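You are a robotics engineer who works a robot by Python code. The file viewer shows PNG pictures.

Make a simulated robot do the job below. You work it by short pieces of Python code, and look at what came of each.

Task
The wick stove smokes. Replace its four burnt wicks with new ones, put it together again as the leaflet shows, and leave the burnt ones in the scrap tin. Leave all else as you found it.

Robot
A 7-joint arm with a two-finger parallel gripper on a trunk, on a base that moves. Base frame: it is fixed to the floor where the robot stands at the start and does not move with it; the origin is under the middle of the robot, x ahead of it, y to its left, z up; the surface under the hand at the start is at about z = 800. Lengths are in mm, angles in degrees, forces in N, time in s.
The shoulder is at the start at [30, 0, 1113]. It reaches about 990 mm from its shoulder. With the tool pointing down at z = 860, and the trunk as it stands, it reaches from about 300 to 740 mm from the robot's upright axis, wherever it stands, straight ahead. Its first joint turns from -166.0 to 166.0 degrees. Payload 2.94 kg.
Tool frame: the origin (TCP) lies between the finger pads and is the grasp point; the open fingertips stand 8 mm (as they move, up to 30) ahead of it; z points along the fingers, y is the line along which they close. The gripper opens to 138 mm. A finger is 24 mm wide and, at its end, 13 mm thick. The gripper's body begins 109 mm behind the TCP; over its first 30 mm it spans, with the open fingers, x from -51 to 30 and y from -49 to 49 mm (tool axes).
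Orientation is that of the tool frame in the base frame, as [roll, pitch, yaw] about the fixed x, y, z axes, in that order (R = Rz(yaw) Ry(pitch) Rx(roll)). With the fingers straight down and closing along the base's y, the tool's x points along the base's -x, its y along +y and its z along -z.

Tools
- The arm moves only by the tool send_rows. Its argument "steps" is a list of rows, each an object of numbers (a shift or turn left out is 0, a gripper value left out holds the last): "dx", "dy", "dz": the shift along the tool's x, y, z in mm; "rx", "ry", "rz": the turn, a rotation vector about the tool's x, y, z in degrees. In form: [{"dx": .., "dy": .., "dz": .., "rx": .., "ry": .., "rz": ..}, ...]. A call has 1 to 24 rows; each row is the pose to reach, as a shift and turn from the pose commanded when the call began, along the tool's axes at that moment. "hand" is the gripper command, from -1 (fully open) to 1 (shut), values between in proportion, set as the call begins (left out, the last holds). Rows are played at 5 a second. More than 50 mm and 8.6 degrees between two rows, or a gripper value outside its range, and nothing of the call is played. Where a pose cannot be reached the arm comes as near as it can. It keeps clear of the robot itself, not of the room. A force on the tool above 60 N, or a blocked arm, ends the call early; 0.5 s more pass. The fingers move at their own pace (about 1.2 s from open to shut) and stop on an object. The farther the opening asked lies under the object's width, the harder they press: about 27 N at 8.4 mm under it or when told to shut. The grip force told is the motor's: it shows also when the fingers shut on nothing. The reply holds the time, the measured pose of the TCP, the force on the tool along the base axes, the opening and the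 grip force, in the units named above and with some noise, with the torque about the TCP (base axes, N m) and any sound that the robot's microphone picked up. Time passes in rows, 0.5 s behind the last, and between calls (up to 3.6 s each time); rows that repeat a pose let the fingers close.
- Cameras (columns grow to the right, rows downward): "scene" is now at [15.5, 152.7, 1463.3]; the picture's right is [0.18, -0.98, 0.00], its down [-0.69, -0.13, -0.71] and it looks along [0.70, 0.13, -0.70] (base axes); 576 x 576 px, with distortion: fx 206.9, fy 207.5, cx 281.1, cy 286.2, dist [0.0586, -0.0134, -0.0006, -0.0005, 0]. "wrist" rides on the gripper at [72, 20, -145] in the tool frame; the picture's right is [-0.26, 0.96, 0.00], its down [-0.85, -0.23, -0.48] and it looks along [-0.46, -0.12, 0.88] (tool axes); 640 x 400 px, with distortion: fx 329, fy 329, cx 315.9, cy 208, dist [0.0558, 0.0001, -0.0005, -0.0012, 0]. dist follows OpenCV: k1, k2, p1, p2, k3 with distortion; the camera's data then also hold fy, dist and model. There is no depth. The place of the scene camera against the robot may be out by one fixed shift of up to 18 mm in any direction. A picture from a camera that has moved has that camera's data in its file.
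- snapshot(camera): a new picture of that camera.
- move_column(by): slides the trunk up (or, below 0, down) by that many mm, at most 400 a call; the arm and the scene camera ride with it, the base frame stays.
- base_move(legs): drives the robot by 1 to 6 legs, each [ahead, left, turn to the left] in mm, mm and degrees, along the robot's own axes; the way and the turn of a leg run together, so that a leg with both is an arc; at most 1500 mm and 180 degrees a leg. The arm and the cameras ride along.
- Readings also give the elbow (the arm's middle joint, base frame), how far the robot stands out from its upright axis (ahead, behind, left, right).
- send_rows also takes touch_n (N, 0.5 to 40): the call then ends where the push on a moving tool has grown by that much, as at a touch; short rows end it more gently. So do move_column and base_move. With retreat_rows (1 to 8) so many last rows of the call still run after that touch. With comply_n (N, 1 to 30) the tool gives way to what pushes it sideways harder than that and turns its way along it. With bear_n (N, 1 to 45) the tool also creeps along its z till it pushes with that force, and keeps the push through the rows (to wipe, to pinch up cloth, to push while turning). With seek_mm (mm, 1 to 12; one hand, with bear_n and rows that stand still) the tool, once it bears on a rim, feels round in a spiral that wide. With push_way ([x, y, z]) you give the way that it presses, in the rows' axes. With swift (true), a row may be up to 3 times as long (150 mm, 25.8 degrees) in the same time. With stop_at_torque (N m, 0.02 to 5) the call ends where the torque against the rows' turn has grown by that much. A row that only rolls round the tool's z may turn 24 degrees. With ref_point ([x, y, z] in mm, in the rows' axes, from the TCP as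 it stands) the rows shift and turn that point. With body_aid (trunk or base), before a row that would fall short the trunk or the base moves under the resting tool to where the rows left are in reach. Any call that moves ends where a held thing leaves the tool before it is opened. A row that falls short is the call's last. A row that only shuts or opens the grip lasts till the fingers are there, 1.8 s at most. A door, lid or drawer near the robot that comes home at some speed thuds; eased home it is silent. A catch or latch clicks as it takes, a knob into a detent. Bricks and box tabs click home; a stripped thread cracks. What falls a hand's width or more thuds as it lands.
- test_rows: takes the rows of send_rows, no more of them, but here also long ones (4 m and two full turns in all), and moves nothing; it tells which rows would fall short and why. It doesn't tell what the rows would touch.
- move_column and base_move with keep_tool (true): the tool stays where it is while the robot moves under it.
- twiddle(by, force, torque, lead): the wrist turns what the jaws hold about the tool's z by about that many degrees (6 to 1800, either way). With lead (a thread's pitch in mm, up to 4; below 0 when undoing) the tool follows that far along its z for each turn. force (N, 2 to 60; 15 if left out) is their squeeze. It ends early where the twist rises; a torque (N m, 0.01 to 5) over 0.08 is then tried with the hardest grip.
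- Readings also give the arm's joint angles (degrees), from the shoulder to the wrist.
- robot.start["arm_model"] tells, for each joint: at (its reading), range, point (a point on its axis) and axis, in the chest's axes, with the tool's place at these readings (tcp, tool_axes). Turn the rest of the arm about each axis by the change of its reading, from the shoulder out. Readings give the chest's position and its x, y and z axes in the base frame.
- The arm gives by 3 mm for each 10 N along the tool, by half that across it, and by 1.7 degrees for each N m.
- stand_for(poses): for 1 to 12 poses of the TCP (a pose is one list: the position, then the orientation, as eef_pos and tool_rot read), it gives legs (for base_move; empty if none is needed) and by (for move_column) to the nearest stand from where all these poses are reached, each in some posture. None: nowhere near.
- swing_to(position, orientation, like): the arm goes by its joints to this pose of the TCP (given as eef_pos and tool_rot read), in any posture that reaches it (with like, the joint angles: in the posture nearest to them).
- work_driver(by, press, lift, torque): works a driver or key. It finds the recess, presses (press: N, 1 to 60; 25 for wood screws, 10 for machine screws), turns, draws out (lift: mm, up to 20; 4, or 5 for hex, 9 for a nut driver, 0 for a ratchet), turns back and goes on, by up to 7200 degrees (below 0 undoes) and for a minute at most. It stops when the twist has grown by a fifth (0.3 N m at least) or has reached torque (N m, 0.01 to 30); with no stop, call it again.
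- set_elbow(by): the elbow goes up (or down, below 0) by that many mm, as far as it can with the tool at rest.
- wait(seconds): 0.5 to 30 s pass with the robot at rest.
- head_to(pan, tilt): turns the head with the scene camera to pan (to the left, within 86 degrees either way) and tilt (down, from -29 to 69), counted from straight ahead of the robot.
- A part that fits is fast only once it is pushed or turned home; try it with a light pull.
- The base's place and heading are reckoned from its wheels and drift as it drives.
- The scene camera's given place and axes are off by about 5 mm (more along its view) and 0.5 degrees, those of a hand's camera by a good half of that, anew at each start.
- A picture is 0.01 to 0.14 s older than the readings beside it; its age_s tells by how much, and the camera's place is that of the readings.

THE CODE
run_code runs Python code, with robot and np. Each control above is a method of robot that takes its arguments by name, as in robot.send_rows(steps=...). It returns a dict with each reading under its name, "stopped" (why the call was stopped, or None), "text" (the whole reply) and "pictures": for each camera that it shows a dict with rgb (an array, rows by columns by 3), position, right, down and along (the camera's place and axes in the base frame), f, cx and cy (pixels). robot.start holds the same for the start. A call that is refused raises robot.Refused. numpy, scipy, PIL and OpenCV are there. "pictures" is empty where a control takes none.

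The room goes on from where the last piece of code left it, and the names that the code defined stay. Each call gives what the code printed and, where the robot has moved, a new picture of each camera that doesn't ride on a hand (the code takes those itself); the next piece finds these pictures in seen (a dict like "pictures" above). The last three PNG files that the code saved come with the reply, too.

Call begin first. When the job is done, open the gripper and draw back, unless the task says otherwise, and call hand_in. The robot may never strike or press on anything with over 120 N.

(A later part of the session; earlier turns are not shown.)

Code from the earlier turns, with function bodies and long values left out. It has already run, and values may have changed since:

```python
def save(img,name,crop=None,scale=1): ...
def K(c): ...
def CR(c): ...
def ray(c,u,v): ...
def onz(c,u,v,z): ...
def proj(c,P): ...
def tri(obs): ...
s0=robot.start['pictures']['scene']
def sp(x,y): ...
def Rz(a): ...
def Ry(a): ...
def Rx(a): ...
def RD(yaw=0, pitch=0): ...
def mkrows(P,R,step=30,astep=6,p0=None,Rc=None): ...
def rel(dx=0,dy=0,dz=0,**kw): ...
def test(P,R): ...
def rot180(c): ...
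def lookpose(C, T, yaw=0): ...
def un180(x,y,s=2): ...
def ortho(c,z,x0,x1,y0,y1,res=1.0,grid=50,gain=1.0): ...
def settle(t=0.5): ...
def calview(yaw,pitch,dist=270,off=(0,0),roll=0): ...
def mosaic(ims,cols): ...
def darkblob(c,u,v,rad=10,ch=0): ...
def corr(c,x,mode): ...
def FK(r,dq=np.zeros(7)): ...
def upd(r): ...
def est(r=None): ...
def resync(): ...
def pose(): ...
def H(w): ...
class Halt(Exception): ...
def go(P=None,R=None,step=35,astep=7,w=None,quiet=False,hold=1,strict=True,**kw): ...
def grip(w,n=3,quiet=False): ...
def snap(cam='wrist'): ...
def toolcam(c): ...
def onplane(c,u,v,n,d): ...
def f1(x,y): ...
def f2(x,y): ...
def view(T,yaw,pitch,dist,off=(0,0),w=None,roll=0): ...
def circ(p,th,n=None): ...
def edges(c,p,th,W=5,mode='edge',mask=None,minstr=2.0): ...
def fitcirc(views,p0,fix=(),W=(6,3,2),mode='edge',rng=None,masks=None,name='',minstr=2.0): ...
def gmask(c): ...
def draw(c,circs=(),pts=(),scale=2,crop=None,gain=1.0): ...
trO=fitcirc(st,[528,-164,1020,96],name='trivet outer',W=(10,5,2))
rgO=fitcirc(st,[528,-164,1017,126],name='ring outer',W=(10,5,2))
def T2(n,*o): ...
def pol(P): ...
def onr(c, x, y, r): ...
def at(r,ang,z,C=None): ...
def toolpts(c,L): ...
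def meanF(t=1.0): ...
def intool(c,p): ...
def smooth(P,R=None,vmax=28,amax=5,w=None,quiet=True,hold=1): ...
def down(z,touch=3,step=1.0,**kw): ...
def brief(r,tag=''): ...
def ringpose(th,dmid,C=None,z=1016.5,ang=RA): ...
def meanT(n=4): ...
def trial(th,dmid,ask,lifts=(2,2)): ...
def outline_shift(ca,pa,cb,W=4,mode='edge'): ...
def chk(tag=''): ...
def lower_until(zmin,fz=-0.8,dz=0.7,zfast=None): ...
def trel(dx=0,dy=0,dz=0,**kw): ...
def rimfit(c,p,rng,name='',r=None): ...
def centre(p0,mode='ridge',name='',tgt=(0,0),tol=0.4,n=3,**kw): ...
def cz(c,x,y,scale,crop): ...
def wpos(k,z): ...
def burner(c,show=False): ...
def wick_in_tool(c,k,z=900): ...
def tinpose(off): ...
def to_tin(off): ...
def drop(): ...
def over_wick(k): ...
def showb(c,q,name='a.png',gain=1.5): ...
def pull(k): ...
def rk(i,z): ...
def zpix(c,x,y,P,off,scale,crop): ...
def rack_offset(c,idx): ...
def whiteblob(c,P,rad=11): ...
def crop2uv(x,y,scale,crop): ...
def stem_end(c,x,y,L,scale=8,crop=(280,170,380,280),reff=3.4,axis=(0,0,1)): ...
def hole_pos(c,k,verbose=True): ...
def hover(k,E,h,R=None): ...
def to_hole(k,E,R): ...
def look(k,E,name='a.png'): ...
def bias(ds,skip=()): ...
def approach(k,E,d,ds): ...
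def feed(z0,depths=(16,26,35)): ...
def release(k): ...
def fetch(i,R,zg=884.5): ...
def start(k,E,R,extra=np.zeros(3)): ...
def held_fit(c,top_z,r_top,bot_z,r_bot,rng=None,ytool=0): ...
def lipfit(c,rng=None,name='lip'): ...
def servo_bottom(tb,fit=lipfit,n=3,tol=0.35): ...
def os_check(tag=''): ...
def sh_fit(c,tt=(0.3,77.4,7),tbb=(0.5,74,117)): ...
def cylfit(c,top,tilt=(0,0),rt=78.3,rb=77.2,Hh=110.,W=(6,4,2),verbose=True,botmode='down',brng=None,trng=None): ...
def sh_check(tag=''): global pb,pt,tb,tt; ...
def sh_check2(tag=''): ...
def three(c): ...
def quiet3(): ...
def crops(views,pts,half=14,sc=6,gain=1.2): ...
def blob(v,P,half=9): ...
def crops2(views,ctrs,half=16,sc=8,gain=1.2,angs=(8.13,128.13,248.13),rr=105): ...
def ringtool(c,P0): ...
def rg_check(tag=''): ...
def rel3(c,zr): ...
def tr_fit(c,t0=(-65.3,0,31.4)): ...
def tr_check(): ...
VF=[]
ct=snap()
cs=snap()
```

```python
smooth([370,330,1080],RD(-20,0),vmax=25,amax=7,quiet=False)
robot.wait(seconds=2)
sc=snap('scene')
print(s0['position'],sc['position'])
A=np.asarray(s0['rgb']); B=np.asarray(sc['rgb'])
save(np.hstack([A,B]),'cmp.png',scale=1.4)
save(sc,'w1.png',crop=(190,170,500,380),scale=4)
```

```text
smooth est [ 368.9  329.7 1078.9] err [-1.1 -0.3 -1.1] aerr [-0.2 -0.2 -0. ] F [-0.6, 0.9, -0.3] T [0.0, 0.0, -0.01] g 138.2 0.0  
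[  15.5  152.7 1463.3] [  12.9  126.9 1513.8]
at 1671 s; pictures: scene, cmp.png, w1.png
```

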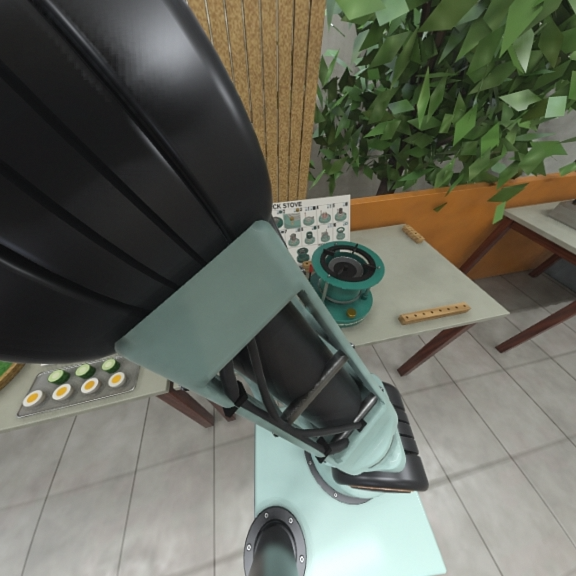

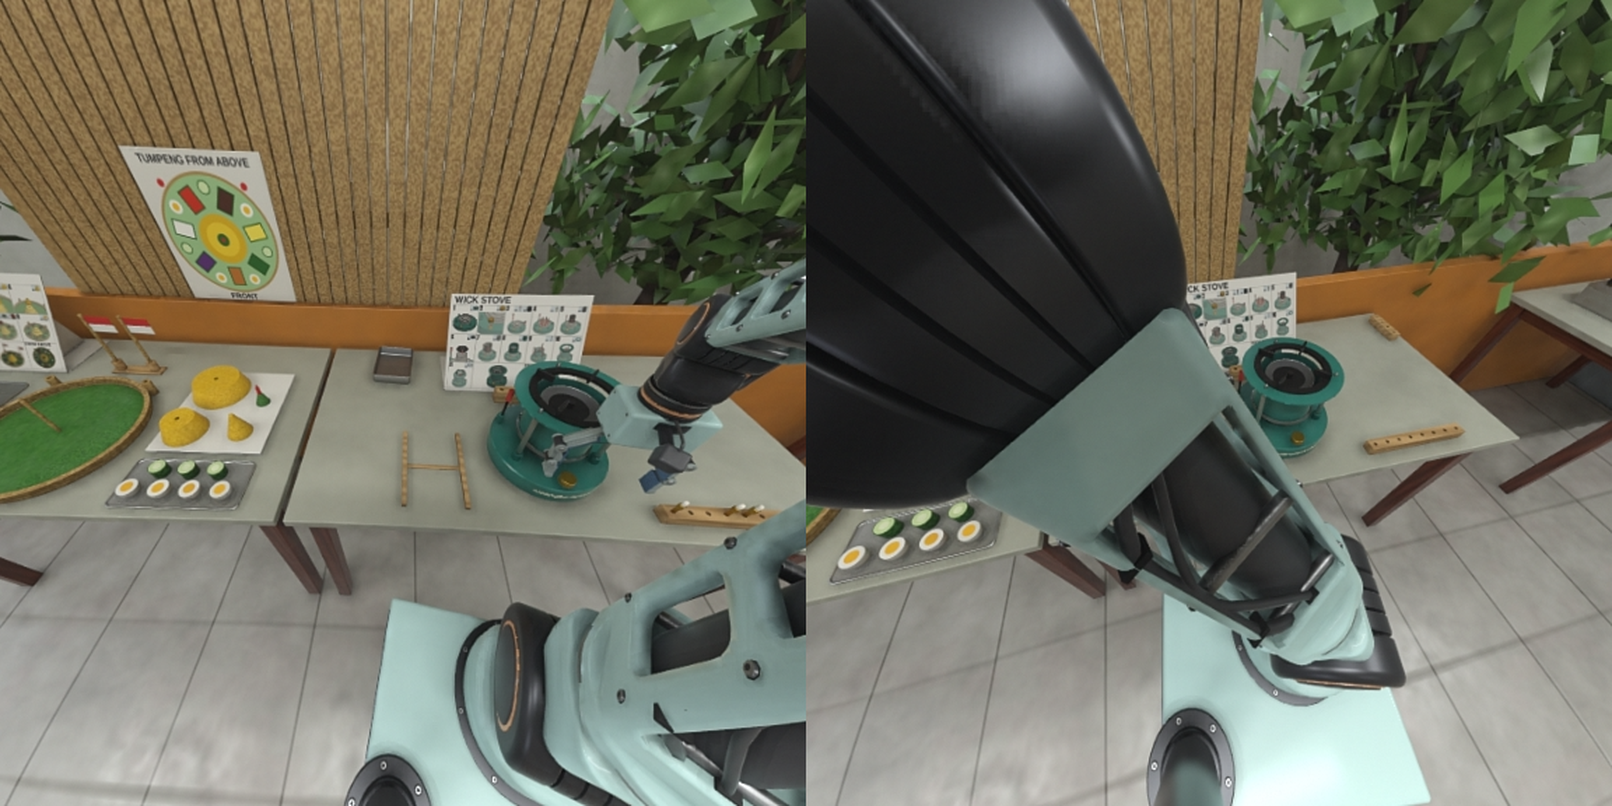

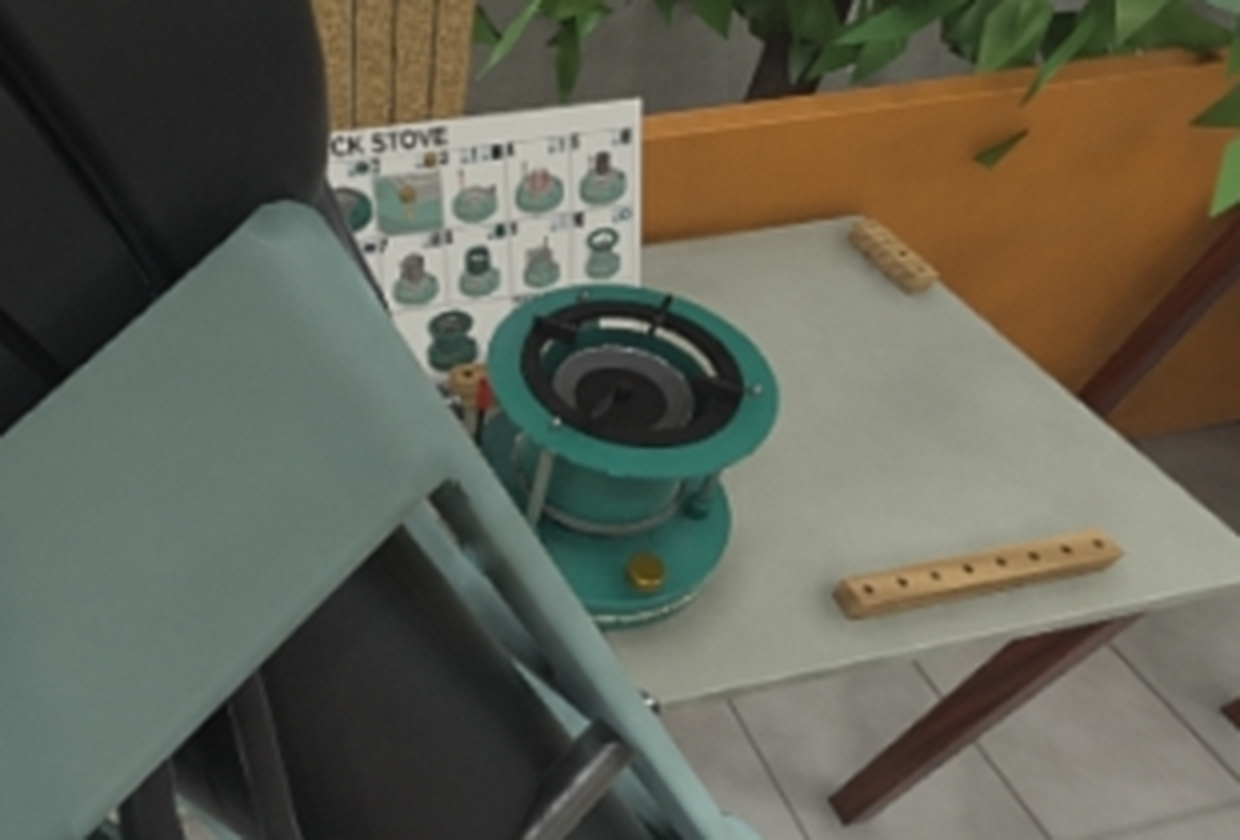

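Request:
hand_in()

```text
Handed in.
```

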